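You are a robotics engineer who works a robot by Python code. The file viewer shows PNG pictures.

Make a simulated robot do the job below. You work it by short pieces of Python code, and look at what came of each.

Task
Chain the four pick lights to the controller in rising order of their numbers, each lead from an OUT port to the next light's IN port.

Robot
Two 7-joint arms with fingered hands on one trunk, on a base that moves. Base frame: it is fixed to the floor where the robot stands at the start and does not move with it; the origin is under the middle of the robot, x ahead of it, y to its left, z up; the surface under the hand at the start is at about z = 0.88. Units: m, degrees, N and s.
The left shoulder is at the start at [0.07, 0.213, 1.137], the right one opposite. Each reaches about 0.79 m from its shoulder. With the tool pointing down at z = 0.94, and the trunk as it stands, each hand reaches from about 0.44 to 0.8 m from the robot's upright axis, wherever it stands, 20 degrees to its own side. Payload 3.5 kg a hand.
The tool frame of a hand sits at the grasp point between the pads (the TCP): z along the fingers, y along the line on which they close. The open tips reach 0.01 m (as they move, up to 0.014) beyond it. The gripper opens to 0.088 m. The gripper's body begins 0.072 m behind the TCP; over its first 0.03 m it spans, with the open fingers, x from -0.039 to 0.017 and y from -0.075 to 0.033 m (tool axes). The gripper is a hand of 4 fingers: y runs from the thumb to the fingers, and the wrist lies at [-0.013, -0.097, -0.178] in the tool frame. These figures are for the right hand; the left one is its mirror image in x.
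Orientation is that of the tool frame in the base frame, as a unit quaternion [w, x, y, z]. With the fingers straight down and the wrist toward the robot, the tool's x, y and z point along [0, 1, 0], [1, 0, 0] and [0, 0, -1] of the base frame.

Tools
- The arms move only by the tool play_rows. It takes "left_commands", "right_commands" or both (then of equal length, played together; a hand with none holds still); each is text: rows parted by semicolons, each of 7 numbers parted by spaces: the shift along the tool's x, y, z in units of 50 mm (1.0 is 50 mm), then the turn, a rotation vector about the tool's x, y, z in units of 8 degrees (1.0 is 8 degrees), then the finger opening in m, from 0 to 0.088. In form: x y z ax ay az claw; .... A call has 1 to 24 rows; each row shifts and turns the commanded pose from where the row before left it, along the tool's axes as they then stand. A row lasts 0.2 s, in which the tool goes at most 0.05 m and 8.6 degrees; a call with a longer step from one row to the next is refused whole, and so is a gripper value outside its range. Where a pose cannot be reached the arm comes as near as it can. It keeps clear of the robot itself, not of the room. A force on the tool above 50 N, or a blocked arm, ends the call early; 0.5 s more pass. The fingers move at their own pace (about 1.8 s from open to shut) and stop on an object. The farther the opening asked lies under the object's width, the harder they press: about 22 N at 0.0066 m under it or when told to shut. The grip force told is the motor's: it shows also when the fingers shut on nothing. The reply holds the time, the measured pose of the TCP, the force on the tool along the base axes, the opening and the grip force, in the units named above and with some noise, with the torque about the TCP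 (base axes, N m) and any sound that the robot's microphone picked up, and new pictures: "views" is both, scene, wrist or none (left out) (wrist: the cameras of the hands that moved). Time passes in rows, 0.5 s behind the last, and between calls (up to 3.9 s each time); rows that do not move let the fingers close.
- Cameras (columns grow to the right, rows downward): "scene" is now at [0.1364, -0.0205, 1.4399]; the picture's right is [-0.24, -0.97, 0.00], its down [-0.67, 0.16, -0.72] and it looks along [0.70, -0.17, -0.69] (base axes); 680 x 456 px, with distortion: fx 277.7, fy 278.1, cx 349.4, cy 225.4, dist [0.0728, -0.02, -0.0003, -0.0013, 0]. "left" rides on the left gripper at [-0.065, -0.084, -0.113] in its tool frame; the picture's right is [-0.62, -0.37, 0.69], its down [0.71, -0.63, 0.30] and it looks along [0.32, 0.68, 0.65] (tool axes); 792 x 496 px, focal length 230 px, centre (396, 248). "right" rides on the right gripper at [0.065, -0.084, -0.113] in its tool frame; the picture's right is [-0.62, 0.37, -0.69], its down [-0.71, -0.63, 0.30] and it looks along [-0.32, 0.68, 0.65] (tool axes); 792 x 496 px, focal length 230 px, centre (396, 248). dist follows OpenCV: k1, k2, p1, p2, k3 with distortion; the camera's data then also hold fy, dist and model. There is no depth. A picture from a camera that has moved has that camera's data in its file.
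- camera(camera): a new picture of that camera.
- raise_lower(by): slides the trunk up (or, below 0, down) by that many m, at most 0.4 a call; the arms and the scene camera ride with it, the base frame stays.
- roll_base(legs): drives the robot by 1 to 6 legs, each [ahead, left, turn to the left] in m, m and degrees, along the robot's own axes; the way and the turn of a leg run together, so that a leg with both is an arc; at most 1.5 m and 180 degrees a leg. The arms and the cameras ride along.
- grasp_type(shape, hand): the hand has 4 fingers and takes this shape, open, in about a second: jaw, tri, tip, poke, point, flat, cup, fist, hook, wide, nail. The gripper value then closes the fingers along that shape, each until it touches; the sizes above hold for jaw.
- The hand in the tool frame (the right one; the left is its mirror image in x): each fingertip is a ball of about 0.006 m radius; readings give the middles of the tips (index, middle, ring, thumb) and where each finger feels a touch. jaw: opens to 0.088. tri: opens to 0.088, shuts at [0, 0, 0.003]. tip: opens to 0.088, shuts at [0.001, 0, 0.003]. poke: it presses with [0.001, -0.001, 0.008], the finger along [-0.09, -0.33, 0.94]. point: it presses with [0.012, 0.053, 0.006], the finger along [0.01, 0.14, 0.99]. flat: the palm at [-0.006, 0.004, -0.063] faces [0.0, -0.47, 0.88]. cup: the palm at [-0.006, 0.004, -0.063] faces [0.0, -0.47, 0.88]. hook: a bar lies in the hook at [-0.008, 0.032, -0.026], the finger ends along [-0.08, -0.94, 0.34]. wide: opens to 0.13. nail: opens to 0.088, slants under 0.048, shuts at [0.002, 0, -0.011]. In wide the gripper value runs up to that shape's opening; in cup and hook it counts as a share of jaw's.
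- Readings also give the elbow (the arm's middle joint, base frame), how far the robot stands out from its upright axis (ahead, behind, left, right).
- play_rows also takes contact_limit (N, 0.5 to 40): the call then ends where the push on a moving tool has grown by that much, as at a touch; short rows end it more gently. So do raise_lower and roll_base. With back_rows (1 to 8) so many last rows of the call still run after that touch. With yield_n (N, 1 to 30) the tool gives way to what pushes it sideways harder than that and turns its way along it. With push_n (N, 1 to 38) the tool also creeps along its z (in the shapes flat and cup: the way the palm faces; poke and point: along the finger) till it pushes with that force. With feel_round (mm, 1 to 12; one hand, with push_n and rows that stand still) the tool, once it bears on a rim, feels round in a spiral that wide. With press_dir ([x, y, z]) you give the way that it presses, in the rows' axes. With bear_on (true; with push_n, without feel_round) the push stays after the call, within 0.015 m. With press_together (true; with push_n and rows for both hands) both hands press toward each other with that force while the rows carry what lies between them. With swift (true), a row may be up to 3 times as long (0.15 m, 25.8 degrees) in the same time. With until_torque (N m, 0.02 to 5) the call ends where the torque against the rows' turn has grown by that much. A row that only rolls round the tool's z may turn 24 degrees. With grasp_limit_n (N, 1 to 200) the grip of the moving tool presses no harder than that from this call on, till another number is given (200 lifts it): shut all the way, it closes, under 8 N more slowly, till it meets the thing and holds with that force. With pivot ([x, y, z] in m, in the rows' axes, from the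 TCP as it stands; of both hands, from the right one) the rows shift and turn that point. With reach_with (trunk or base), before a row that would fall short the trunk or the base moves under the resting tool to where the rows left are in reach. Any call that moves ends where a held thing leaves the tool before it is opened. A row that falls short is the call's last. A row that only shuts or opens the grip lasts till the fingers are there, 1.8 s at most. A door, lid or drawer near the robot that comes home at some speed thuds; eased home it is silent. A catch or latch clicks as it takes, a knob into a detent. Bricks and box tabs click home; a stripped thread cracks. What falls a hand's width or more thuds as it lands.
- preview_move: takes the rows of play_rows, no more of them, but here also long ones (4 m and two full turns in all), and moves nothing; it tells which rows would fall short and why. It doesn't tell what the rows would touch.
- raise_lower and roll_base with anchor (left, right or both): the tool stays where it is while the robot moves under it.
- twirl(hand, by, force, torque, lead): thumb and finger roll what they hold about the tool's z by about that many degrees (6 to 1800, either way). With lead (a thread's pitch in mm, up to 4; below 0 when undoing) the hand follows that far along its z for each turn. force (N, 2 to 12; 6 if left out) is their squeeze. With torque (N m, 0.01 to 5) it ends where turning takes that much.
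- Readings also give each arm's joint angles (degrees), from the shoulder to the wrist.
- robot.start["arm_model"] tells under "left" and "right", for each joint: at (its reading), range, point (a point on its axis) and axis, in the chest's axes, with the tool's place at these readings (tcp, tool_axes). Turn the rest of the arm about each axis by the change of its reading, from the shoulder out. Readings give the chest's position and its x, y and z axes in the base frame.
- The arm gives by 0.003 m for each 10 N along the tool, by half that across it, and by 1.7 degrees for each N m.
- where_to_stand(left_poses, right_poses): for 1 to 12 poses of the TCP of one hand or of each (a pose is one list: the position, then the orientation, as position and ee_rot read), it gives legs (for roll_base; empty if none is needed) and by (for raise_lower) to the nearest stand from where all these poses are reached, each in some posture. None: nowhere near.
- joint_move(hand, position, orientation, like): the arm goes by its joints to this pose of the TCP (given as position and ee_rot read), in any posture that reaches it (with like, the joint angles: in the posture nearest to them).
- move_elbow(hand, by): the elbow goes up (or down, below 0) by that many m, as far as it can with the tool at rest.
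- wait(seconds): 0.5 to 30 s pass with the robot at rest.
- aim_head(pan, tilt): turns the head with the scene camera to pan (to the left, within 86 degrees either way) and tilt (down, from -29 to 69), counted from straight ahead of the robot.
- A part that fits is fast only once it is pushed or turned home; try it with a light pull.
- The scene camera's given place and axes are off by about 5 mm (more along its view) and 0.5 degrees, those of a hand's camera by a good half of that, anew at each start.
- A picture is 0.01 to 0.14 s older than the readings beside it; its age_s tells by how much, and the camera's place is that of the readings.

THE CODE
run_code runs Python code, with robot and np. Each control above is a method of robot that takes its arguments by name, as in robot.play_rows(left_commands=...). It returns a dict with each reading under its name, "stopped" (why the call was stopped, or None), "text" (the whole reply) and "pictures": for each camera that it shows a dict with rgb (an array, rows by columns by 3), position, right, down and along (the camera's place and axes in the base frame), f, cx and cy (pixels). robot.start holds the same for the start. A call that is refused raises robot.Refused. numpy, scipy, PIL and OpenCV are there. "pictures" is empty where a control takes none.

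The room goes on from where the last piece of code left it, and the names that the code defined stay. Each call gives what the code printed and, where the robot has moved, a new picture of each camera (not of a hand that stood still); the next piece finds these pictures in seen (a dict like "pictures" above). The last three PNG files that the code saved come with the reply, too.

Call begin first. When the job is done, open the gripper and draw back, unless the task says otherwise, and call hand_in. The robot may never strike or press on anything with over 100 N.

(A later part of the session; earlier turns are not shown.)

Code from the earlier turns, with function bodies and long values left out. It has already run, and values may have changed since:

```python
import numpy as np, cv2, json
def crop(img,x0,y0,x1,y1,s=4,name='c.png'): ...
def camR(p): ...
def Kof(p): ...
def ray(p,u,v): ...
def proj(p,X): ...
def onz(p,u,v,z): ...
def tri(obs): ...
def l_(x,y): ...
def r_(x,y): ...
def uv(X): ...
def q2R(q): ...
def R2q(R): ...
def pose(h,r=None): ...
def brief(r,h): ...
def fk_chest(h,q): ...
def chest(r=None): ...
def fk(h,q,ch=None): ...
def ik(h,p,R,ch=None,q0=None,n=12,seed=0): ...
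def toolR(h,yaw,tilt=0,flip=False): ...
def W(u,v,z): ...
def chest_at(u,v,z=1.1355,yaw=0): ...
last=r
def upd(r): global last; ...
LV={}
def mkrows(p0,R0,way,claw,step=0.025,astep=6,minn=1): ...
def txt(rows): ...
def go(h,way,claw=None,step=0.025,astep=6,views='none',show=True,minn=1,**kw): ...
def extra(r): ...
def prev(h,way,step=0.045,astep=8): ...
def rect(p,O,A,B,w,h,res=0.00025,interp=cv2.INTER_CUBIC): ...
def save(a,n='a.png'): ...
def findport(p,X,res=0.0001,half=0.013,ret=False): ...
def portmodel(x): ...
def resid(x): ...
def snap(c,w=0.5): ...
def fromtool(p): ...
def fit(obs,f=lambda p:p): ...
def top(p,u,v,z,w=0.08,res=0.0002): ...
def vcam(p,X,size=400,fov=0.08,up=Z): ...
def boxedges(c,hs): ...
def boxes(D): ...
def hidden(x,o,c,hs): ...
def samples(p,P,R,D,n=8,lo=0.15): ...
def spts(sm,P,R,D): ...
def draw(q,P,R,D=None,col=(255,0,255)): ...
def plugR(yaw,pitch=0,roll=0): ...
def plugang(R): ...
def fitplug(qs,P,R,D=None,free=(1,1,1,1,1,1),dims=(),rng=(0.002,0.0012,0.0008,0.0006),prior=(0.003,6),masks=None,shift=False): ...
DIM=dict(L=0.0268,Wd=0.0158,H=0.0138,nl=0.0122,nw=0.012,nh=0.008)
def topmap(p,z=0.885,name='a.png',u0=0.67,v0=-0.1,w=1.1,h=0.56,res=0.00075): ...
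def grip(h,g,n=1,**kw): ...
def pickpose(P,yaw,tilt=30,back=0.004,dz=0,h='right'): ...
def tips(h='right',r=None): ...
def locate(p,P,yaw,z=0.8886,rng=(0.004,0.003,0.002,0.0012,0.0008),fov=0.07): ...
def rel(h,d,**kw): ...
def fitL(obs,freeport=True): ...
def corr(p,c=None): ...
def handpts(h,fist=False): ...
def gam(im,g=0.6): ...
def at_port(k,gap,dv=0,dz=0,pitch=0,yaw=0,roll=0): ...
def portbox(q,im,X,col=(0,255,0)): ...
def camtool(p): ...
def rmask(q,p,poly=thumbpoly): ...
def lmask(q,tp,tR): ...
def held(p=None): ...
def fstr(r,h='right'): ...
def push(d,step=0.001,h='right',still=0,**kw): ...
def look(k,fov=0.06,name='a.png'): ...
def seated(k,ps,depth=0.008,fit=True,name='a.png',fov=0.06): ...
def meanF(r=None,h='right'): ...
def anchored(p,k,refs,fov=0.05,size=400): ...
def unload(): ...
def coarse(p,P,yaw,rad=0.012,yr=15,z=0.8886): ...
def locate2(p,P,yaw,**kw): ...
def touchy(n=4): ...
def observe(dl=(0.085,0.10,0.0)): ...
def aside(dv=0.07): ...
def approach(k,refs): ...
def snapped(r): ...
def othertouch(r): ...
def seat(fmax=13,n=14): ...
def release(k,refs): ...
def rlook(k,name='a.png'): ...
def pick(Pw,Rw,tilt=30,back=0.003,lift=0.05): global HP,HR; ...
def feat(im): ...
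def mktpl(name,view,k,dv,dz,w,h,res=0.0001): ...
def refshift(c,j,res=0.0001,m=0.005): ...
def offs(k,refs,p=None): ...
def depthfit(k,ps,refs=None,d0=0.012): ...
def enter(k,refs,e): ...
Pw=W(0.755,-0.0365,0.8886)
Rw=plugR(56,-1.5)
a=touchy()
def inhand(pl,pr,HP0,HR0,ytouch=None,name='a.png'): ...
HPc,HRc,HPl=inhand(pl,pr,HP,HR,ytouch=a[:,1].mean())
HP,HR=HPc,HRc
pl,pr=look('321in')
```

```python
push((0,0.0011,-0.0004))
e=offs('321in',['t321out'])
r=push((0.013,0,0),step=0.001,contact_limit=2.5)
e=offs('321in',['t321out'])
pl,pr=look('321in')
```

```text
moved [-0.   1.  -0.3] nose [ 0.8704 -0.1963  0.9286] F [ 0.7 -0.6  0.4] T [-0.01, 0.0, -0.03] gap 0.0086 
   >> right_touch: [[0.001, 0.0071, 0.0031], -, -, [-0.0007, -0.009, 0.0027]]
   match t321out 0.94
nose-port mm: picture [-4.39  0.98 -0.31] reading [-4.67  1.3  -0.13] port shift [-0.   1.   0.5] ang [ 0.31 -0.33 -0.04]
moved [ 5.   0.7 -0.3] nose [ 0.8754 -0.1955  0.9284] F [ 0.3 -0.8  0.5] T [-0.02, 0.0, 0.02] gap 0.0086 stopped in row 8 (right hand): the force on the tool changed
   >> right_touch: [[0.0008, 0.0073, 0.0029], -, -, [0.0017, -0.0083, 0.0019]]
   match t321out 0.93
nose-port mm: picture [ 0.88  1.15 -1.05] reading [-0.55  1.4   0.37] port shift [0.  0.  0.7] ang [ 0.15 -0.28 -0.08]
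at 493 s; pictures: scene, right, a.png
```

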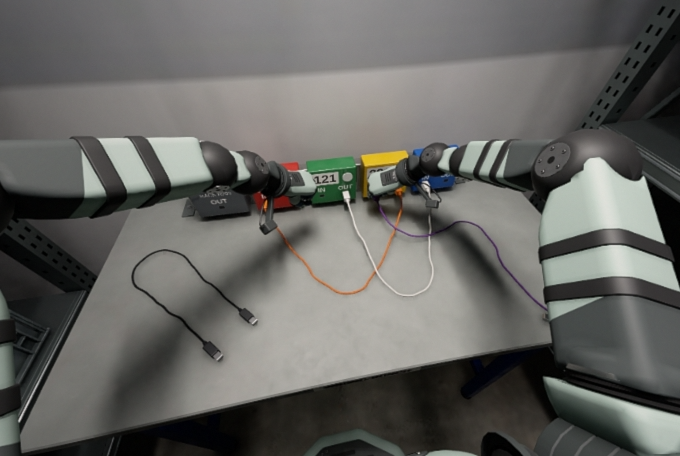

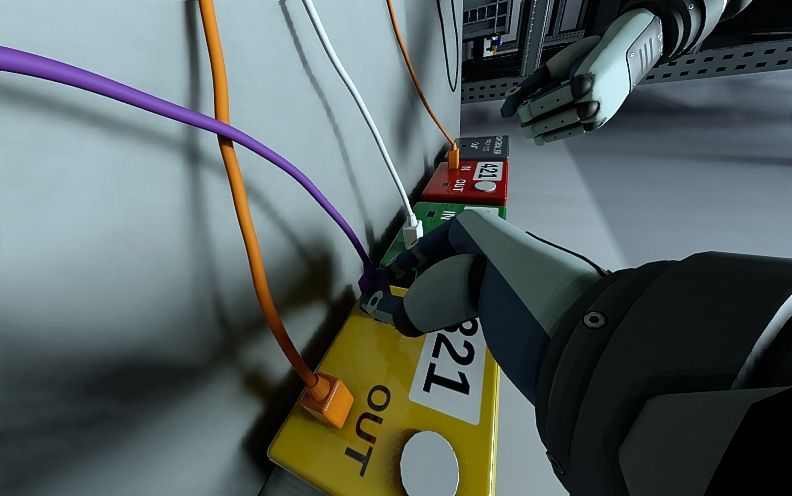

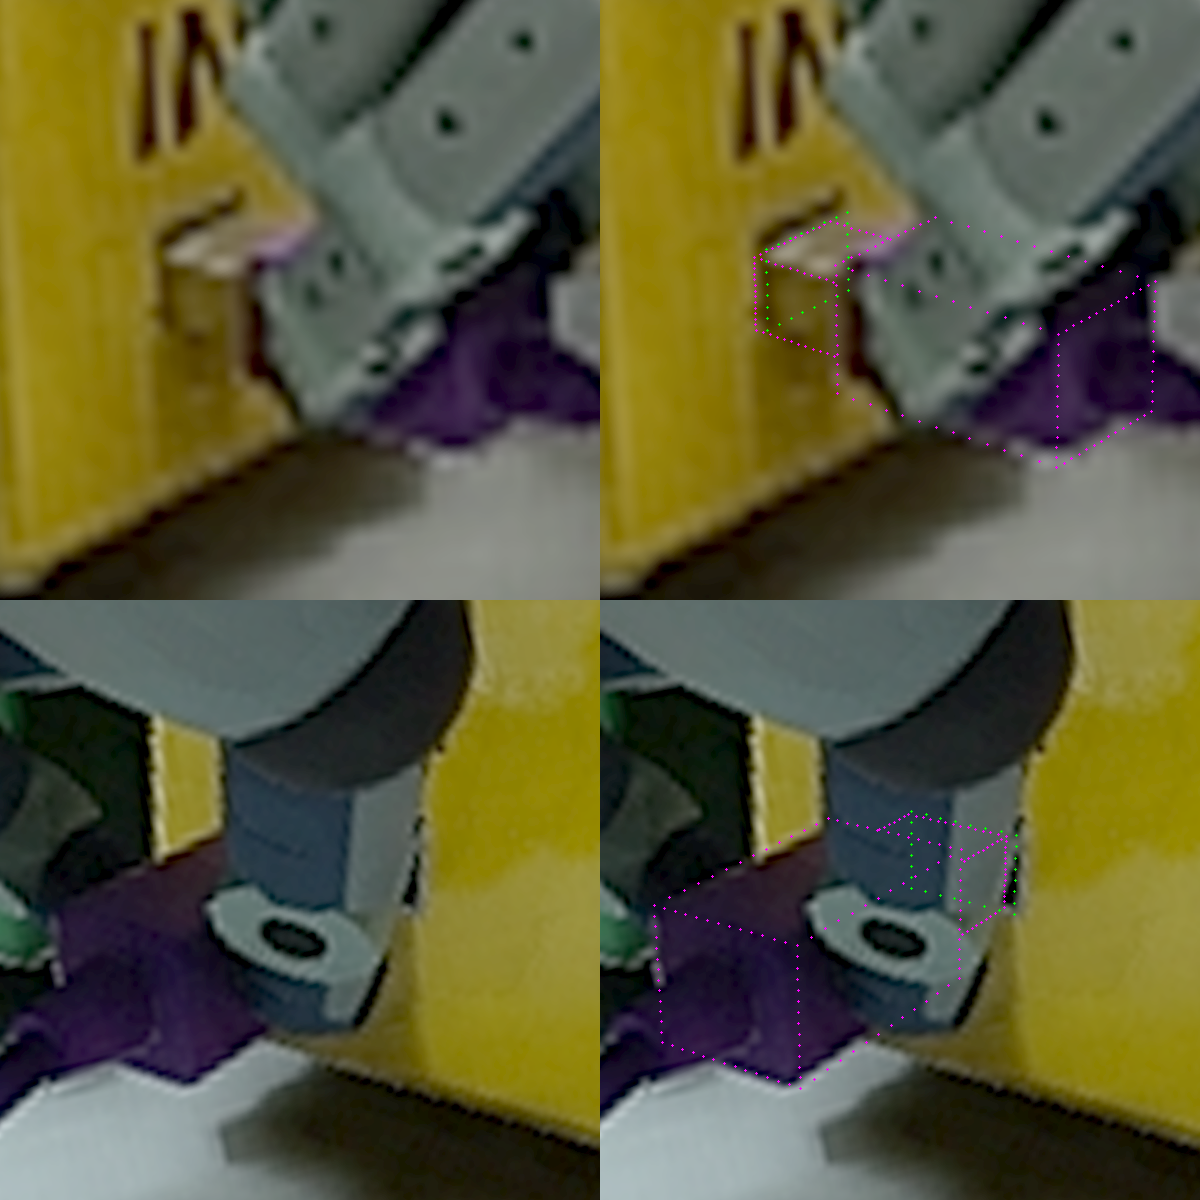

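```python
push((-0.002,0,0))
push((0,-0.0007,0.0011))
e=offs('321in',['t321out'])
r=push((0.011,0,0),step=0.001,contact_limit=2.5)
e=offs('321in',['t321out'])
pl,pr=look('321in')
```

```text
moved [-0.9  0.1 -1. ] nose [ 0.8736 -0.1959  0.9283] F [ 0.4 -0.2  0. ] T [-0.04, -0.01, -0.02] gap 0.0086 
   >> right_touch: [[0.0011, 0.0068, 0.0025], -, -, [-0.0006, -0.0088, 0.0021]]
moved [-0.6  0.3  0.8] nose [ 0.8729 -0.1956  0.9291] F [-0.1 -0.3 -0.1] T [0.03, 0.02, 0.02] gap 0.0086 
   >> right_touch: [[0.0008, 0.0072, 0.0031], -, -, [0.0002, -0.0096, 0.0015]]
   match t321out 0.94
nose-port mm: picture [-3.36  0.74  0.97] reading [-2.21  1.8   0.17] port shift [ 0.  -1.  -0.9] ang [ 0.2  -0.32 -0.01]
moved [5.3 0.1 1.9] nose [ 0.8783 -0.1955  0.9309] F [-2.7 -0.9 -0.5] T [0.01, 0.01, -0.03] gap 0.0087 stopped in row 7 (right hand): the force on the tool changed
   >> right_touch: [[0.0008, 0.0072, 0.003], -, -, [0.0008, -0.009, 0.0022]]
   match t321out 0.93
nose-port mm: picture [2.9  0.87 0.52] reading [3.22 1.86 2.07] port shift [-0.  -0.6  0.5] ang [ 0.16 -0.27 -0.11]
at 498 s; pictures: scene, a.png
```

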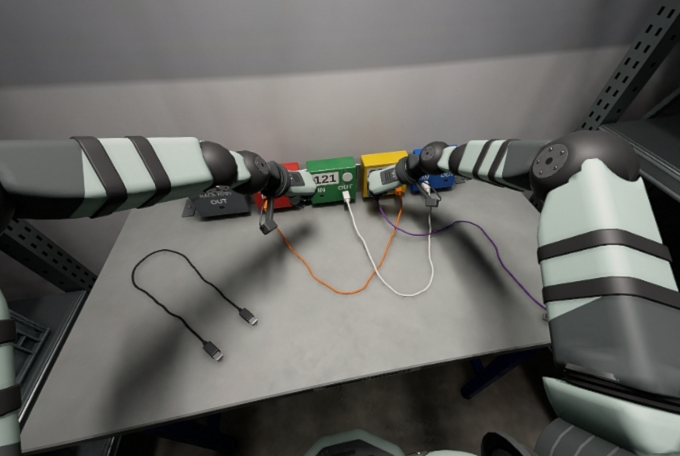

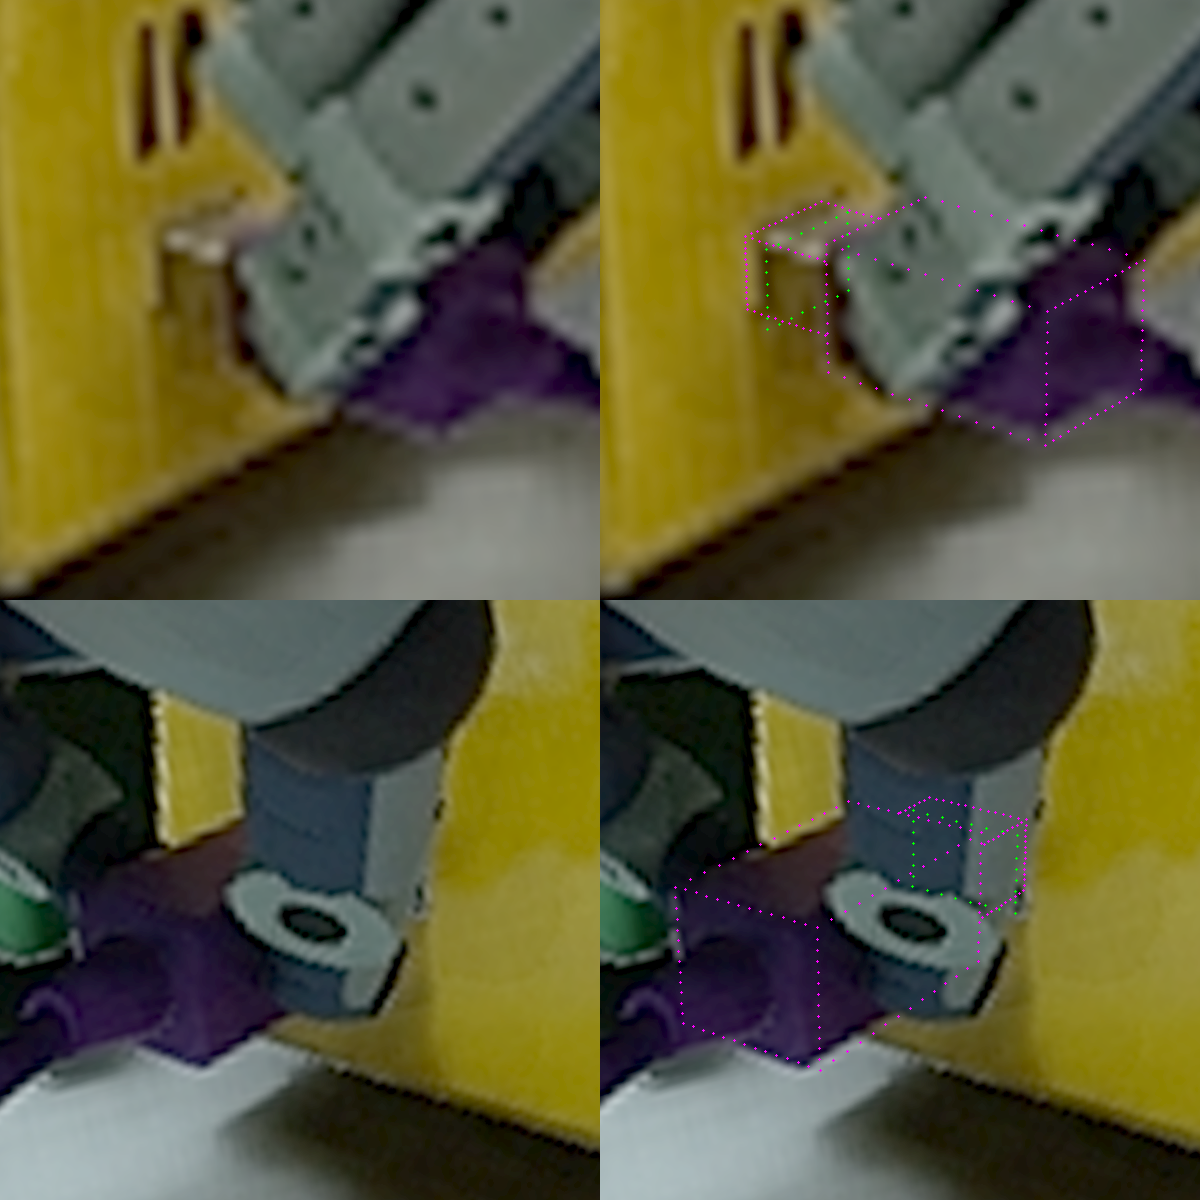

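```python
r=push((0.0005,-0.0008,-0.0002),step=0.002,still=3)
for i in range(3):
    r=push((0.0015,0,0),step=0.002,still=3)
    if meanF()[0]<-5.5: break
e=offs('321in',['t321out'])
pl,pr=look('321in')
```

```text
moved [-1.7 -1.8 -1.1] nose [ 0.8767 -0.1974  0.9298] F [-2.4  0.4  0. ] T [-0.01, 0.0, -0.01] gap 0.0086 
   >> right_mean force: [-1.96, -0.08, -0.08]
   >> right_touch: [[0.0004, 0.0074, 0.0027], -, -, [0.0013, -0.0091, 0.002]]
moved [1.  0.3 1. ] nose [ 0.8777 -0.1971  0.9308] F [-3.1  0.2 -0.4] T [-0.03, 0.05, -0.03] gap 0.0087 
   >> right_mean force: [-3.29, 0.25, -0.49]
   >> right_touch: [[0.0008, 0.0076, 0.0033], -, -, [0.0002, -0.0091, 0.0022]]
moved [ 0.8  0.7 -0.7] nose [ 0.8785 -0.1964  0.9301] F [-4.3 -0.8 -0.9] T [0.05, 0.01, -0.03] gap 0.0087 
   >> right_mean force: [-4.34, 0.17, -0.3]
   >> right_touch: [[0.0006, 0.0074, 0.0031], -, -, [0.0, -0.0094, 0.0022]]
moved [ 2.2 -0.  -0.3] nose [ 0.8807 -0.1965  0.9298] F [-4.9 -1.2 -0.2] T [0.01, -0.01, -0.01] gap 0.0086 
   >> right_mean force: [-4.58, -0.15, -0.42]
   >> right_touch: [[0.0005, 0.0072, 0.0024], -, -, [-0.0008, -0.009, 0.0022]]
   match t321out 0.93
nose-port mm: picture [ 6.02 -0.16  0.33] reading [5.53 0.99 0.96] port shift [0.  0.  0.8] ang [ 0.22 -0.36 -0.09]
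at 502 s; pictures: scene, right, a.png
```

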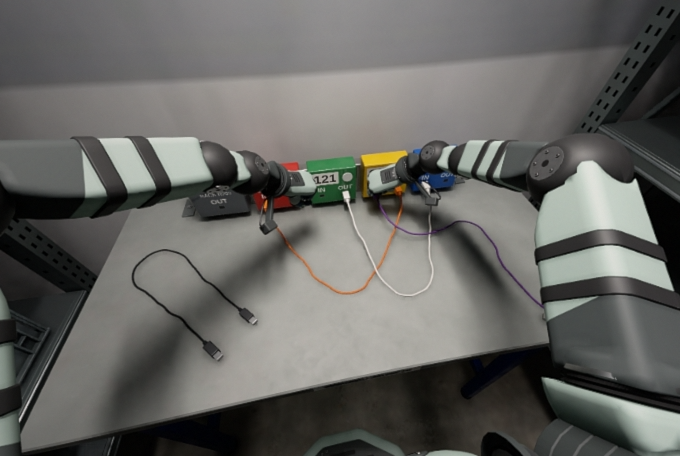

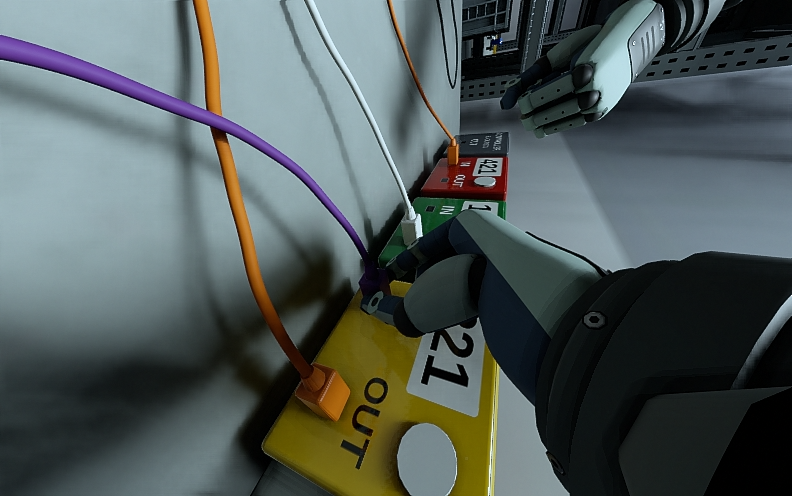

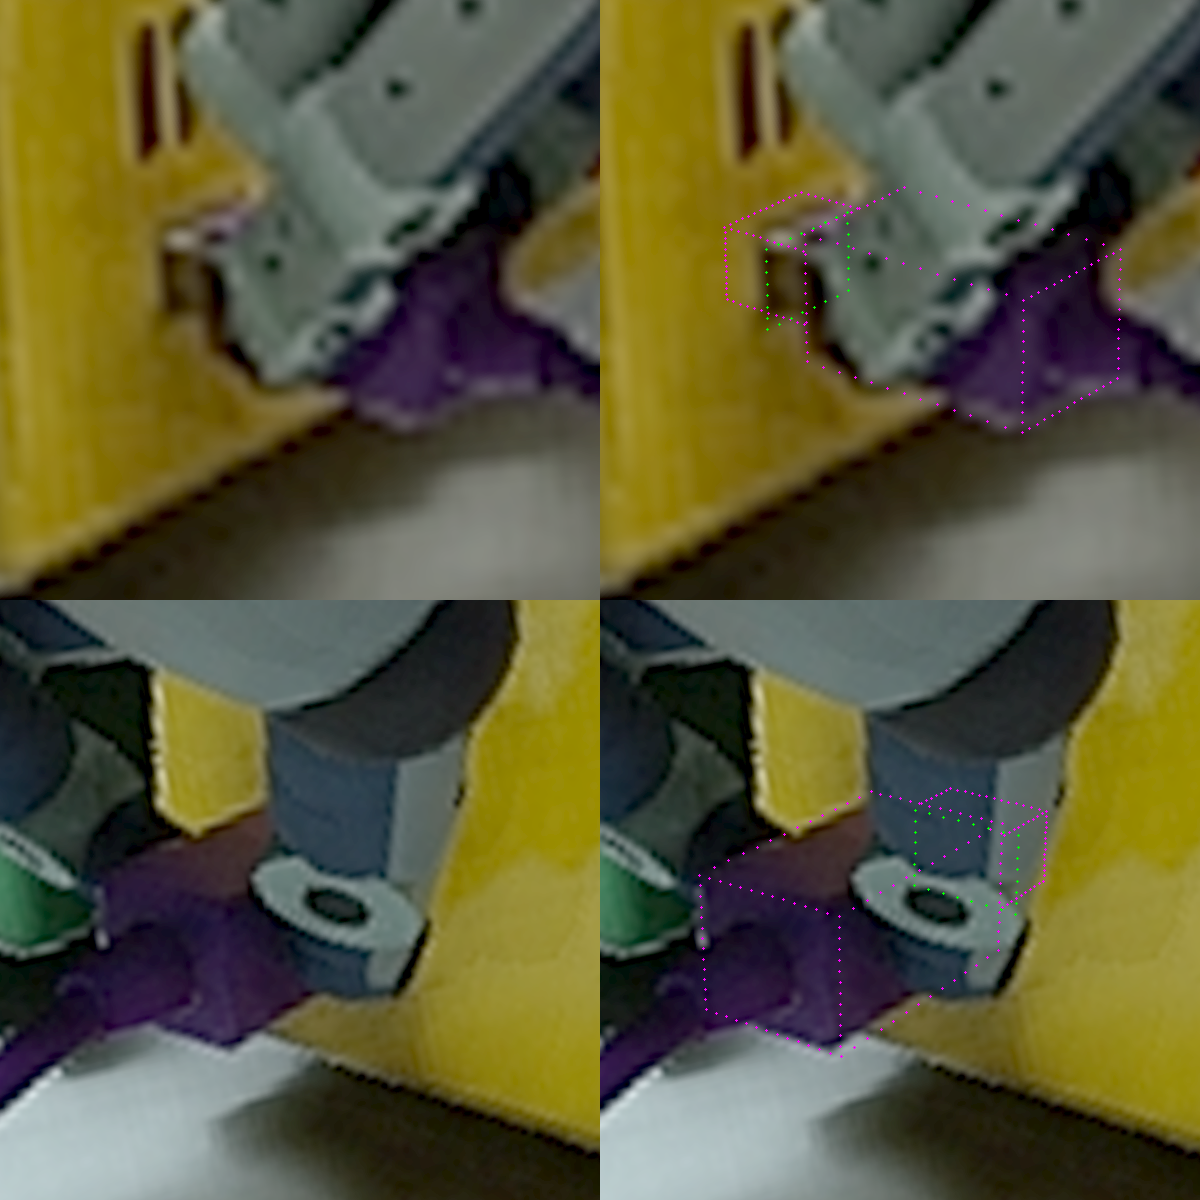

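```python
ok=seat();print(ok);e=offs('321in',['t321out'])
if ok: release('321in',['t321out'])
```

```text
moved [ 0.7 -0.2  0.1] nose [ 0.8814 -0.1966  0.9299] F [-6.5 -0.7 -0.3] T [0.01, 0.0, -0.02] gap 0.0086 
   >> right_mean force: [-6.31, 0.14, -0.63]
   >> right_touch: [[0.0008, 0.0069, 0.0027], -, -, [-0.001, -0.0089, 0.0017]]
moved [ 0.2 -0.3  0.3] nose [ 0.8816 -0.1968  0.9302] F [-7.1 -1.  -0.4] T [0.02, -0.02, -0.05] gap 0.0087 
   >> right_mean force: [-7.74, -0.01, 0.47]
   >> right_touch: [[0.0012, 0.0076, 0.0024], -, -, [0.0003, -0.0087, 0.0017]]
moved [ 0.8 -0.1 -0.5] nose [ 0.8825 -0.1969  0.9296] F [-10.   -0.8  -0.2] T [-0.04, 0.01, -0.04] gap 0.0087 
   >> right_mean force: [-9.59, -0.77, 0.16]
   >> right_touch: [[0.0009, 0.007, 0.0033], -, -, [0.0012, -0.0087, 0.0014]]
moved [1.  0.6 1.6] nose [ 0.8835 -0.1963  0.9311] F [-11.    0.2   0.4] T [0.01, 0.01, -0.04] gap 0.0087 
   >> right_mean force: [-10.87, 0.8, 0.12]
   >> right_touch: [[0.001, 0.0072, 0.0028], -, -, [0.0007, -0.0095, 0.0019]]
moved [ 0.6  0.5 -0.6] nose [ 0.8841 -0.1958  0.9305] F [-11.6  -0.5  -0.3] T [0.02, 0.02, -0.04] gap 0.0085 
   >> right_mean force: [-11.98, 0.64, 0.04]
   >> right_touch: [[0.0014, 0.0071, 0.0029], -, -, [0.0006, -0.0088, 0.0018]]
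moved [ 4.1 -0.7 -2.6] nose [ 0.8883 -0.1965  0.928 ] F [-8.2 -1.  -1. ] T [-0.01, 0.01, -0.02] gap 0.0085 
   >> right_mean force: [-9.11, 0.59, -0.38]
   >> right_touch: [[0.0011, 0.0071, 0.0028], -, -, [0.0011, -0.0094, 0.0021]]
   >> heard: snap
True
   match t321out 0.9
nose-port mm: picture [14.46  0.37 -0.09] reading [13.1   0.88 -0.86] port shift [-0.  -0.6  0.5] ang [ 0.26 -0.54 -0.02]
moved [-0.8  0.6  1.4] nose [ 0.8875 -0.196   0.9295] F [-0.6 -1.4 -2.4] T [0.0, -0.01, -0.02] gap 0.0084 
   >> right_mean force: [-1.38, -0.72, -1.97]
   >> right_touch: [[0.0, 0.007, 0.0025], -, -, [0.0002, -0.0093, 0.0022]]
moved [-1.1 -1.3  0.1] nose [ 0.8863 -0.1974  0.9296] F [ 1.4 -0.4 -0.8] T [0.04, -0.02, -0.03] gap 0.0086 
   >> right_mean force: [0.23, -0.24, -1.09]
   >> right_touch: [[0.0015, 0.0065, 0.0028], -, -, [-0.0009, -0.0094, 0.0025]]
right uv [ 0.858  -0.1958  0.9329] F(uv) [-0.8  0.  -0.2] T [-0.01, -0.02, 0.01] gap 0.0314 gf 0.1 stop None t 512.7
   >> left_mean force: [-0.05, 0.21, 0.07]
   >> right_mean force: [0.5, -0.37, -0.64]
   >> right joints allow a turn about the tool's z of: [190.0, -160.0]
moved [-12.8  -0.1   3.4] nose [ 0.873  -0.1968  0.9337] F [-0.2  0.2 -0.1] T [0.03, 0.02, 0.0] gap 0.0313 
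moved [-8.7 -0.5 34.6] nose [ 0.8643 -0.1973  0.9683] F [-0.1  0.1  0.7] T [0.01, -0.01, 0.01] gap 0.0313 
   match t321out 0.94
321in nose depth, dv, dz (mm) [11.8  0.4  0.3]
at 516 s; pictures: scene, right, a.png
```

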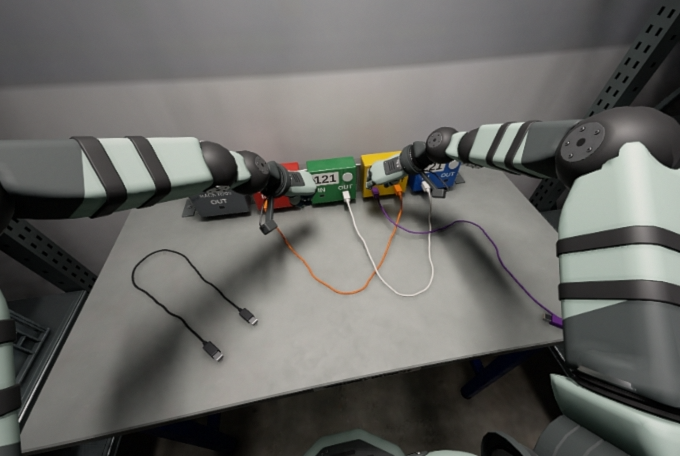

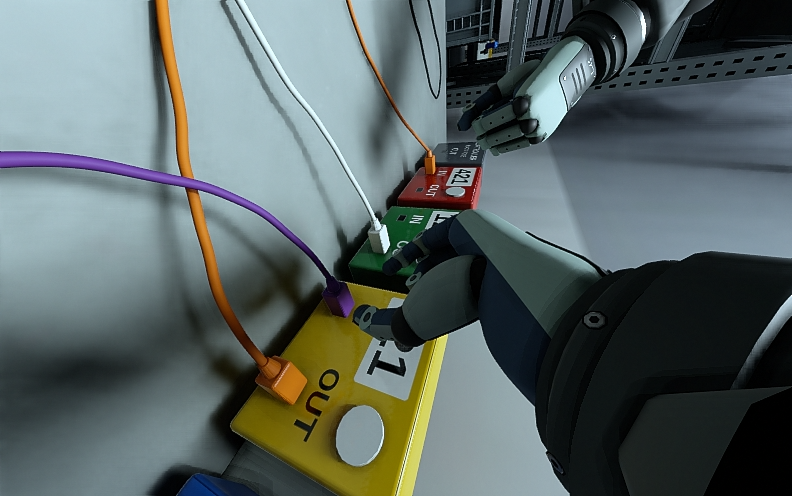

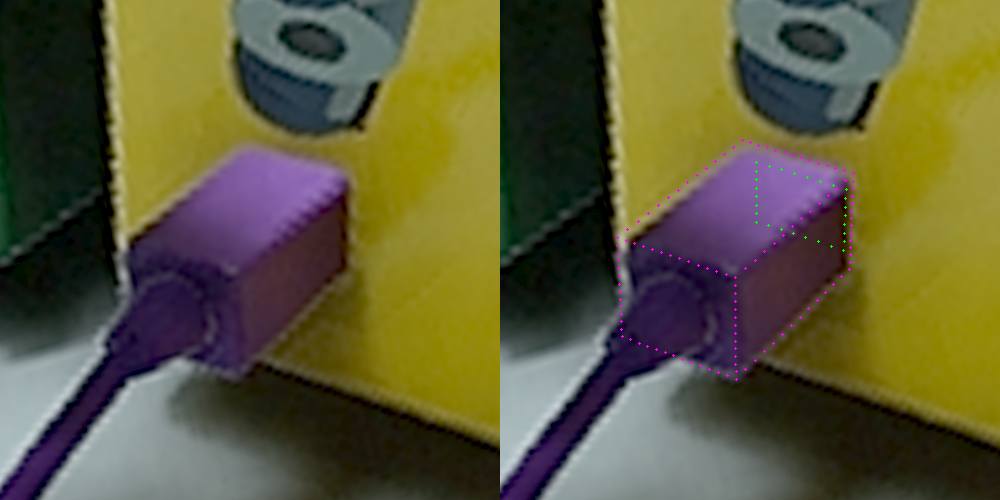

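```python
go('left',(W(0.72,0.18,1.10),toolR('left',45,20)),show=False)
go('right',(W(0.74,-0.28,1.03),toolR('right',-20,25)),show=False)
r=upd(robot.roll_base(legs=[[-0.10,-0.05,0]]));print(uv(np.array(r['chest position'])),r['stands out'])
way=[(W(0.58,-0.45,1.0),toolR('right',-50,0)),(W(0.54,-0.50,0.95),toolR('right',-70,-10))]
rr=prev('right',way)
go('right',way[0]);print(last['stands out'],uv(np.array(last['right_elbow'])))
p=snap('right');topmap(p,z=0.89,name='a.png',u0=0.52,v0=-0.47,w=0.3,h=0.24,res=0.0003)
```

```text
[ 0.0837 -0.0681  1.137 ] [0.587, 0.265, 0.439, 0.419]
every row is in reach
right fingertips at the last pose, as now bent (base frame): [[0.496, -0.557, 0.946], [0.476, -0.577, 0.987], [0.476, -0.592, 0.992], [0.454, -0.567, 0.947]]
right uv [ 0.5798 -0.4496  0.9988] F(uv) [0.4 0.2 0.5] T [-0.01, -0.02, -0.02] gap 0.0313 gf 0.1 stop None t 523.7
   err mm [-0.187   0.4103 -1.2   ] deg [ 0.15 -0.21  0.18] q [157.9, 40.9, -14.0, 96.7, -7.4, -36.1, -70.4]
   >> right joints allow a turn about the tool's z of: [300.0, -170.0]
[0.568, 0.265, 0.438, 0.516] [ 0.261  -0.4795  1.3293]
at 524 s; pictures: scene, right, left, a.png
```

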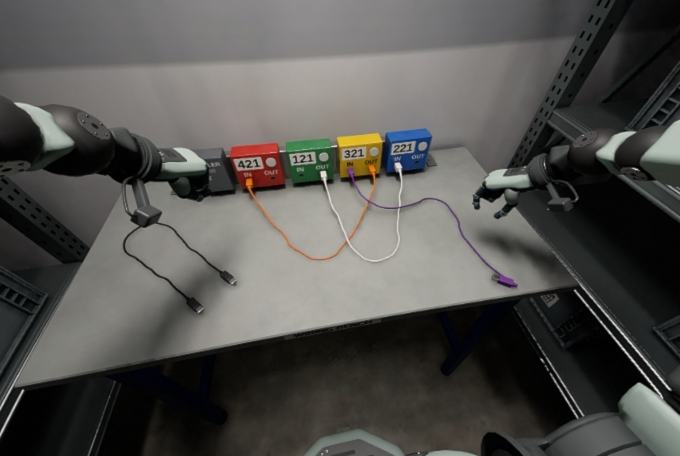

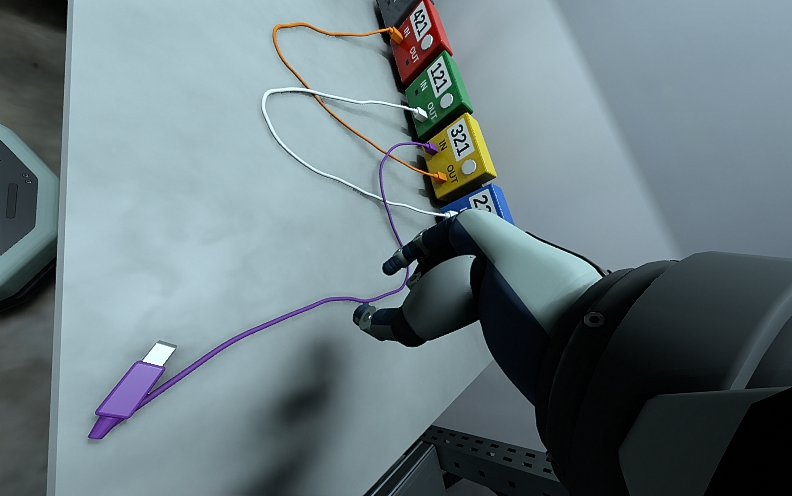

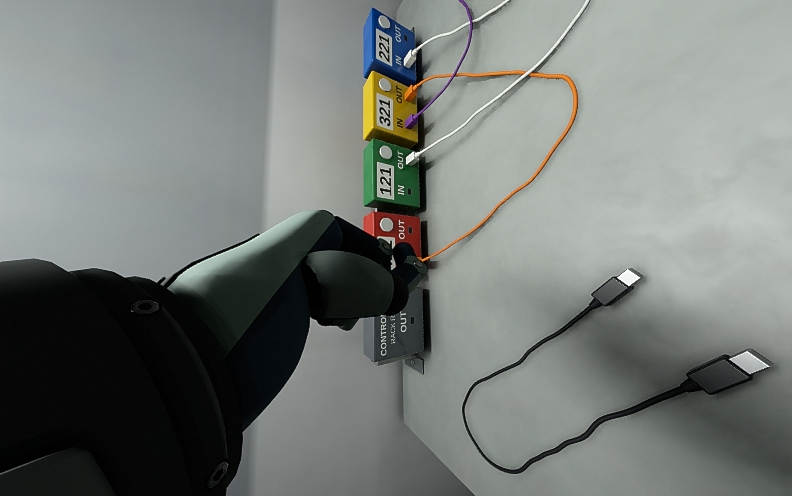

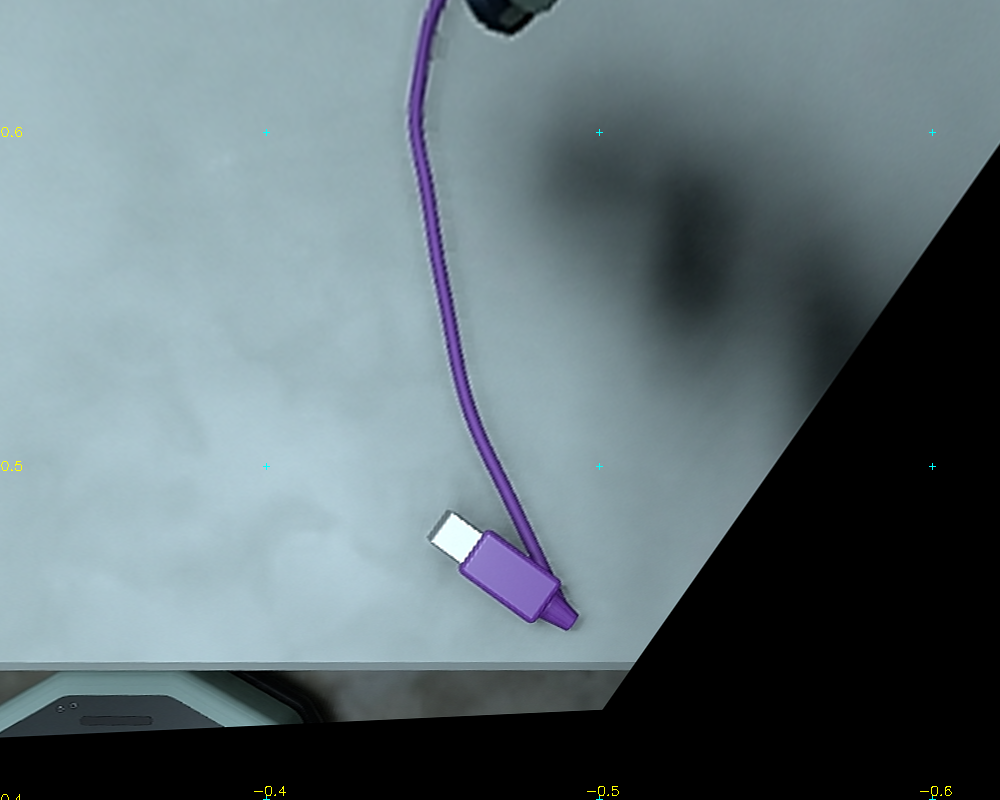

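```python
Pw,Rw,im0=locate2(LV['right'],W(0.466,-0.472,0.8886),53,rad=0.008,yr=9)
hy=plugang(Rw)[0]-180
grip('right',0.036)
way=[(W(0.52,-0.46,0.98),toolR('right',-90,0)),pickpose(Pw,hy,0,back=0.002,dz=0.04)]
rr=prev('right',way)
if 'every row' in rr['text']:
    go('right',way,step=0.015);print(last['stands out']);p=snap('right')
    Pw,Rw,im=locate2(p,Pw,hy+180,rad=0.005,yr=6);save(np.hstack([gam(im0),gam(im)]))
```

```text
plug [ 0.467  -0.473   0.8886] [53.7969 -0.      0.    ]
every row is in reach
right fingertips at the last pose, as now bent (base frame): [[0.424, -0.543, 0.928], [0.4, -0.529, 0.971], [0.388, -0.537, 0.978], [0.389, -0.51, 0.928]]
right uv [ 0.4698 -0.4727  0.9318] F(uv) [-0.2 -0.1 -0.1] T [0.02, 0.01, -0.03] gap 0.0351 gf 0.0 stop None t 528.8
   err mm [ 1.3905 -0.4169  0.2   ] deg [ 0.01  0.26 -0.02] q [152.7, 9.0, -32.2, 136.4, -3.5, 21.0, 6.1]
   >> right joints allow a turn about the tool's z of: [210.0, -220.0]
[0.568, 0.265, 0.439, 0.453]
plug [ 0.4658 -0.4732  0.8886] [53.4152 -0.      0.    ]
at 529 s; pictures: scene, right, a.png
```

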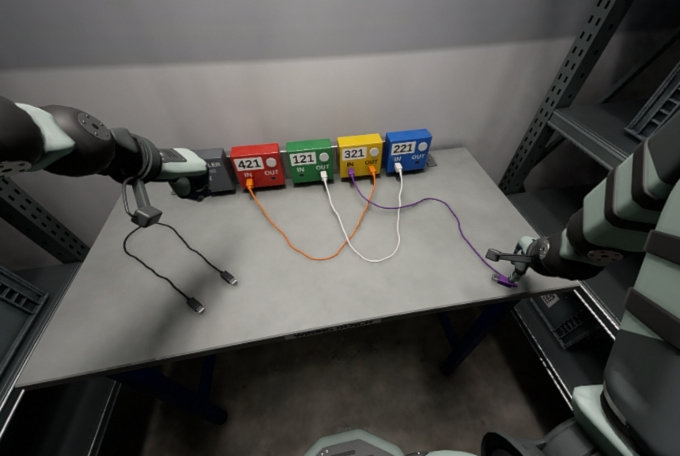

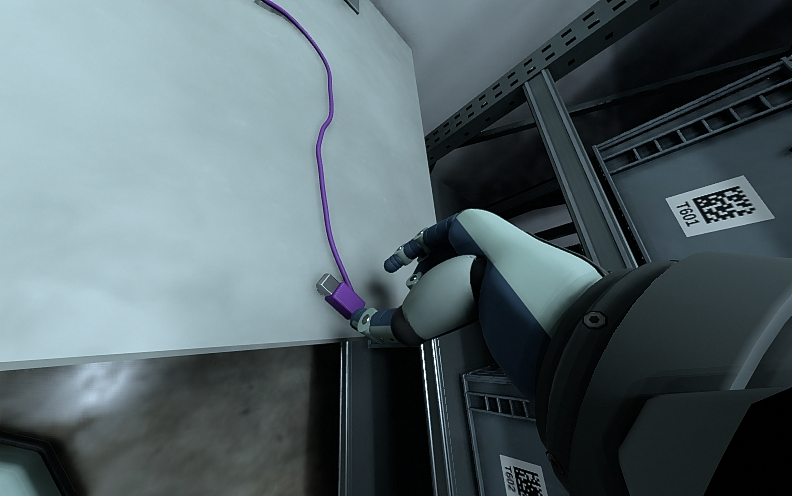

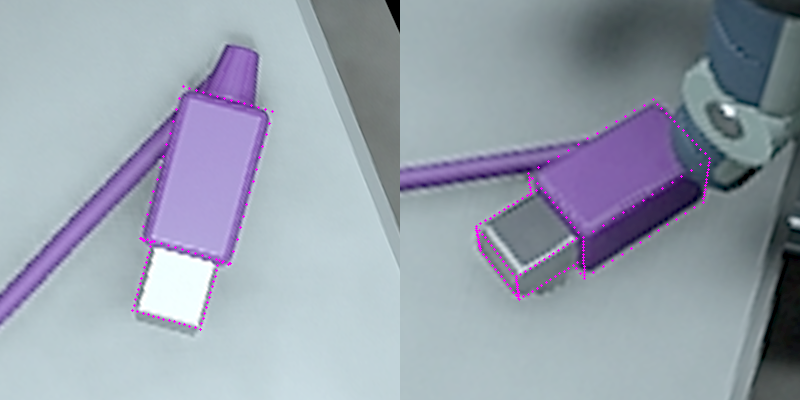

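```python
grip('right',0.004,2)
R=toolR('right',-100,0)
go('right',(W(0.53,-0.432,0.915),R),step=0.01)
r=push((0,0,-0.03),step=0.002,contact_limit=2)
push((0,0,0.0008))
r=push((0.012,-0.085,0),step=0.004,contact_limit=4)
push((0,0.006,0.05),step=0.01)
go('right',(W(0.56,-0.46,0.99),toolR('right',-70,0)),claw=0.036)
p=snap('right');topmap(p,z=0.89,name='a.png',u0=0.52,v0=-0.47,w=0.3,h=0.24,res=0.0003)
```

```text
right uv [ 0.5282 -0.4312  0.9138] F(uv) [ 0.1 -0.4 -0.6] T [0.0, -0.02, -0.01] gap 0.0034 gf 0.1 stop None t 533.7
   err mm [-1.8075  0.756  -1.2   ] deg [-0.25 -0.04 -0.25] q [147.8, 15.4, -27.1, 126.7, -14.5, 17.3, -19.6]
   >> right joints allow a turn about the tool's z of: [240.0, -210.0]
moved [  2.3  -0.4 -22.3] nose [ 0.5252 -0.4533  0.8746] F [-0.9  0.6  1.1] T [0.02, 0.01, -0.02] gap 0.0034 stopped in row 14 (right hand): the force on the tool change
moved [-0.1 -0.   0.2] nose [ 0.5251 -0.4533  0.8748] F [-0.1 -0.  -0.2] T [-0.02, -0.02, 0.0] gap 0.0034 
moved [ 10.5 -84.2  -0.8] nose [ 0.5357 -0.5375  0.8739] F [-1.1  1.   1.9] T [-0.01, 0.03, 0.02] gap 0.0037 
moved [-1.2  6.9 50.5] nose [ 0.5345 -0.5306  0.9244] F [ 0.3  0.1 -0.4] T [0.0, 0.05, 0.01] gap 0.0037 
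right uv [ 0.5607 -0.4599  0.9903] F(uv) [ 0.9 -0.5 -0.1] T [-0.02, -0.03, 0.02] gap 0.0339 gf 0.0 stop None t 545.3
   err mm [0.7264 0.1074 0.3   ] deg [-0.18  0.14 -0.09] q [153.9, 21.4, -35.7, 107.1, -32.5, -16.6, -44.9]
   >> right joints allow a turn about the tool's z of: [280.0, -80.0]
at 546 s; pictures: scene, right, a.png
```

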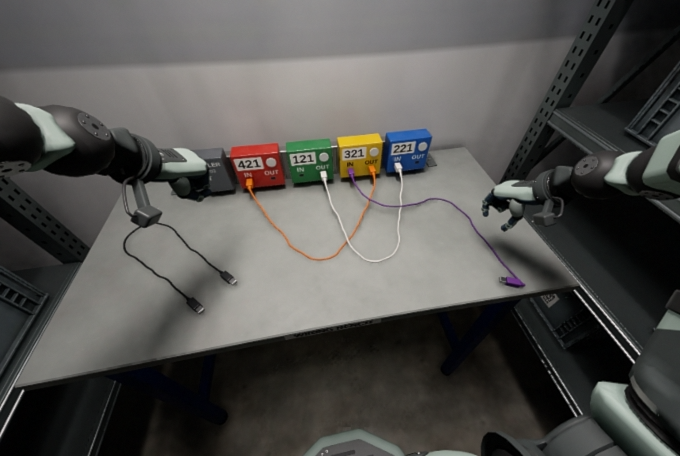

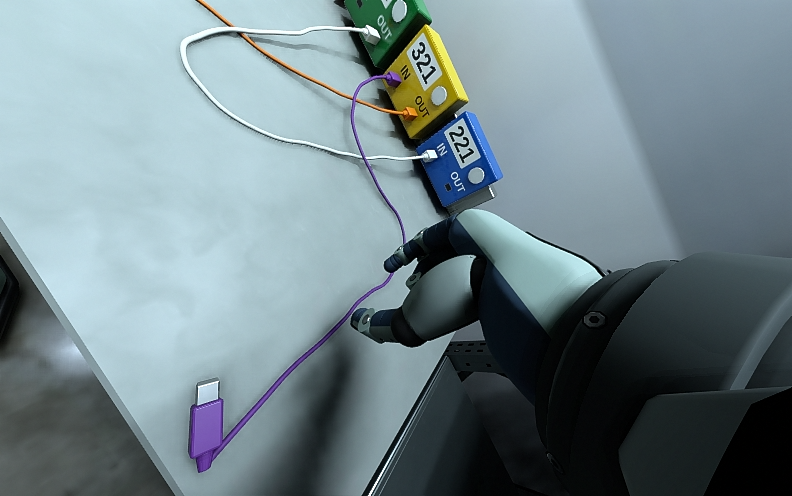

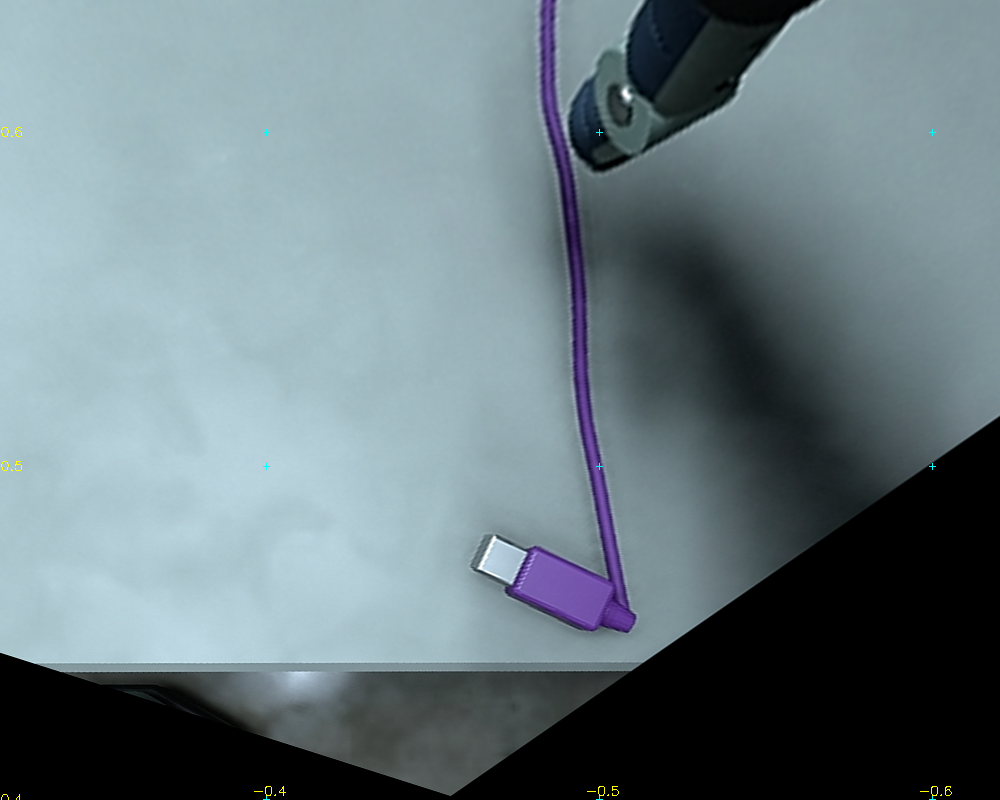

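```python
Pw,Rw,im0=locate2(LV['right'],W(0.463,-0.488,0.8886),66,rad=0.008,yr=9)
hy=plugang(Rw)[0]-180
grip('right',0.027)
go('right',[(W(0.50,-0.48,0.97),toolR('right',-100,0)),pickpose(Pw,hy,0,back=0.003,dz=0.035)],step=0.015);p=snap('right')
Pw,Rw,im=locate2(p,Pw,hy+180,rad=0.004,yr=6);save(np.hstack([gam(im0),gam(im)]))
hy=plugang(Rw)[0]-180
go('right',pickpose(Pw,hy,0,back=0.003,dz=0.02),step=0.008)
r=go('right',pickpose(Pw,hy,0,back=0.003,dz=0.001),step=0.004,contact_limit=2.5)
if not r['stopped']:
    r=grip('right',0.02,1);r=grip('right',0.0,3);brief(r,'right');extra(r)
    p,R=pose('right');HP=R.T@(Pw-p);HR=R.T@Rw
    push((0,0,0.04),step=0.008)
```

```text
plug [ 0.4631 -0.4886  0.8886] [65.7359 -0.      0.    ]
right uv [ 0.4644 -0.4876  0.9262] F(uv) [ 0.3 -1.3  0.1] T [0.01, -0.03, 0.03] gap 0.0264 gf 0.1 stop None t 549.1
   err mm [-0.354 -0.988 -0.4  ] deg [ 0.21 -0.14  0.44] q [152.3, 15.1, -42.7, 134.0, -20.3, 19.7, -18.2]
   >> right joints allow a turn about the tool's z of: [230.0, -210.0]
plug [ 0.4618 -0.4879  0.8886] [64.829 -0.     0.   ]
right uv [ 0.464  -0.4858  0.9116] F(uv) [-0.3  0.7  0.1] T [-0.03, -0.01, 0.01] gap 0.0264 gf 0.0 stop None t 550.3
   err mm [0.4847 0.1774 0.    ] deg [-0.06  0.1  -0.19] q [149.2, 15.6, -40.9, 134.1, -19.1, 23.2, -15.7]
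   >> right joints allow a turn about the tool's z of: [230.0, -210.0]
right uv [ 0.4643 -0.4862  0.8919] F(uv) [ 0.1 -0.3  0.5] T [-0.01, 0.03, 0.02] gap 0.0264 gf 0.1 stop None t 551.8
   err mm [ 0.8434 -0.2823 -0.7   ] deg [ 0.1   0.06 -0.19] q [145.7, 18.2, -39.5, 133.2, -19.4, 26.5, -16.6]
   >> right joints allow a turn about the tool's z of: [230.0, -210.0]
right uv [ 0.4643 -0.4863  0.8921] F(uv) [-0.4 -0.3  0. ] T [0.01, -0.02, -0.02] gap 0.0149 gf 22.1 stop None t 553.7
   >> left_mean force: [0.17, -0.1, 0.08]
   >> right_mean force: [-0.16, -0.05, -0.05]
   >> right_touch: [[0.0018, 0.0098, 0.0017], -, -, [-0.0011, -0.0069, 0.0024]]
   >> right joints allow a turn about the tool's z of: [230.0, -210.0]
moved [-2.  -0.7 40.6] nose [ 0.4706 -0.4654  0.9292] F [ 0.1 -0.3  0.6] T [-0.01, 0.02, 0.0] gap 0.0147 
   >> right_touch: [[0.0005, 0.0095, 0.0015], -, -, [0.0, -0.0073, 0.0016]]
at 555 s; pictures: scene, right, a.png
```

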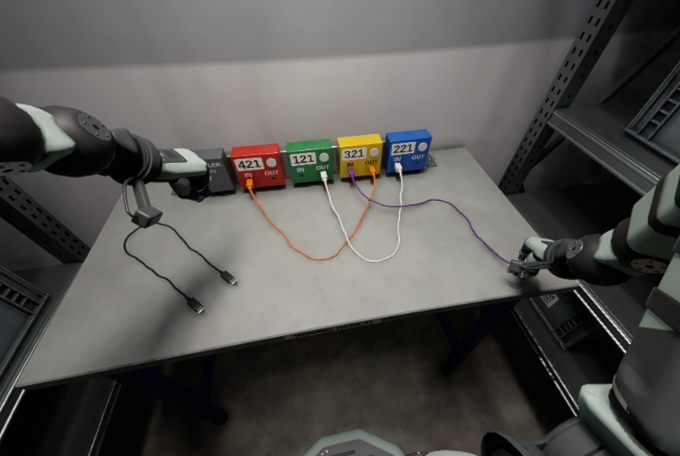

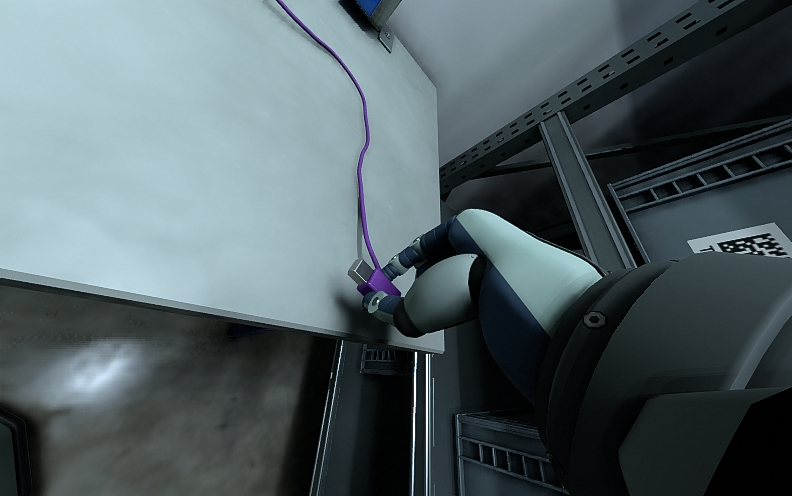

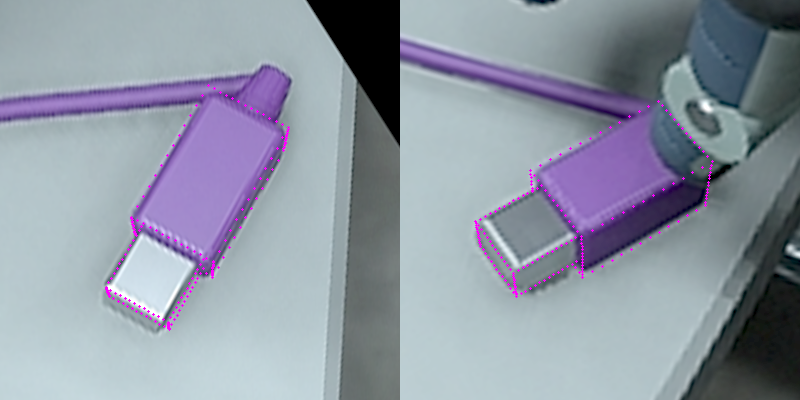

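```python
way=[(W(0.44,-0.52,0.985),toolR('right',-125,0)),(W(0.405,-0.565,0.985),toolR('right',-145,0))]
rr=prev('right',way)
if 'every row' in rr['text']:
    go('right',way,step=0.008,astep=3,contact_limit=3);print(last['stands out'])
    topmap(snap('scene'),name='b.png')
```

```text
every row is in reach
right fingertips at the last pose, as now bent (base frame): [[0.34, -0.619, 0.983], [0.327, -0.612, 1.033], [0.313, -0.617, 1.039], [0.329, -0.6, 0.984]]
right uv [ 0.4071 -0.5649  0.9851] F(uv) [-0.5  0.  -0.4] T [-0.02, -0.01, 0.0] gap 0.0146 gf 21.6 stop None t 560.5
   err mm [2.0783 0.0997 0.1   ] deg [ 0.25 -0.06  0.24] q [154.0, 2.7, -58.2, 133.8, -17.3, 8.8, 9.4]
   >> right_touch: [[0.002, 0.009, 0.0018], -, -, [0.0004, -0.007, 0.0016]]
   >> right joints allow a turn about the tool's z of: [220.0, -230.0]
[0.568, 0.265, 0.439, 0.544]
at 561 s; pictures: scene, right, b.png
```

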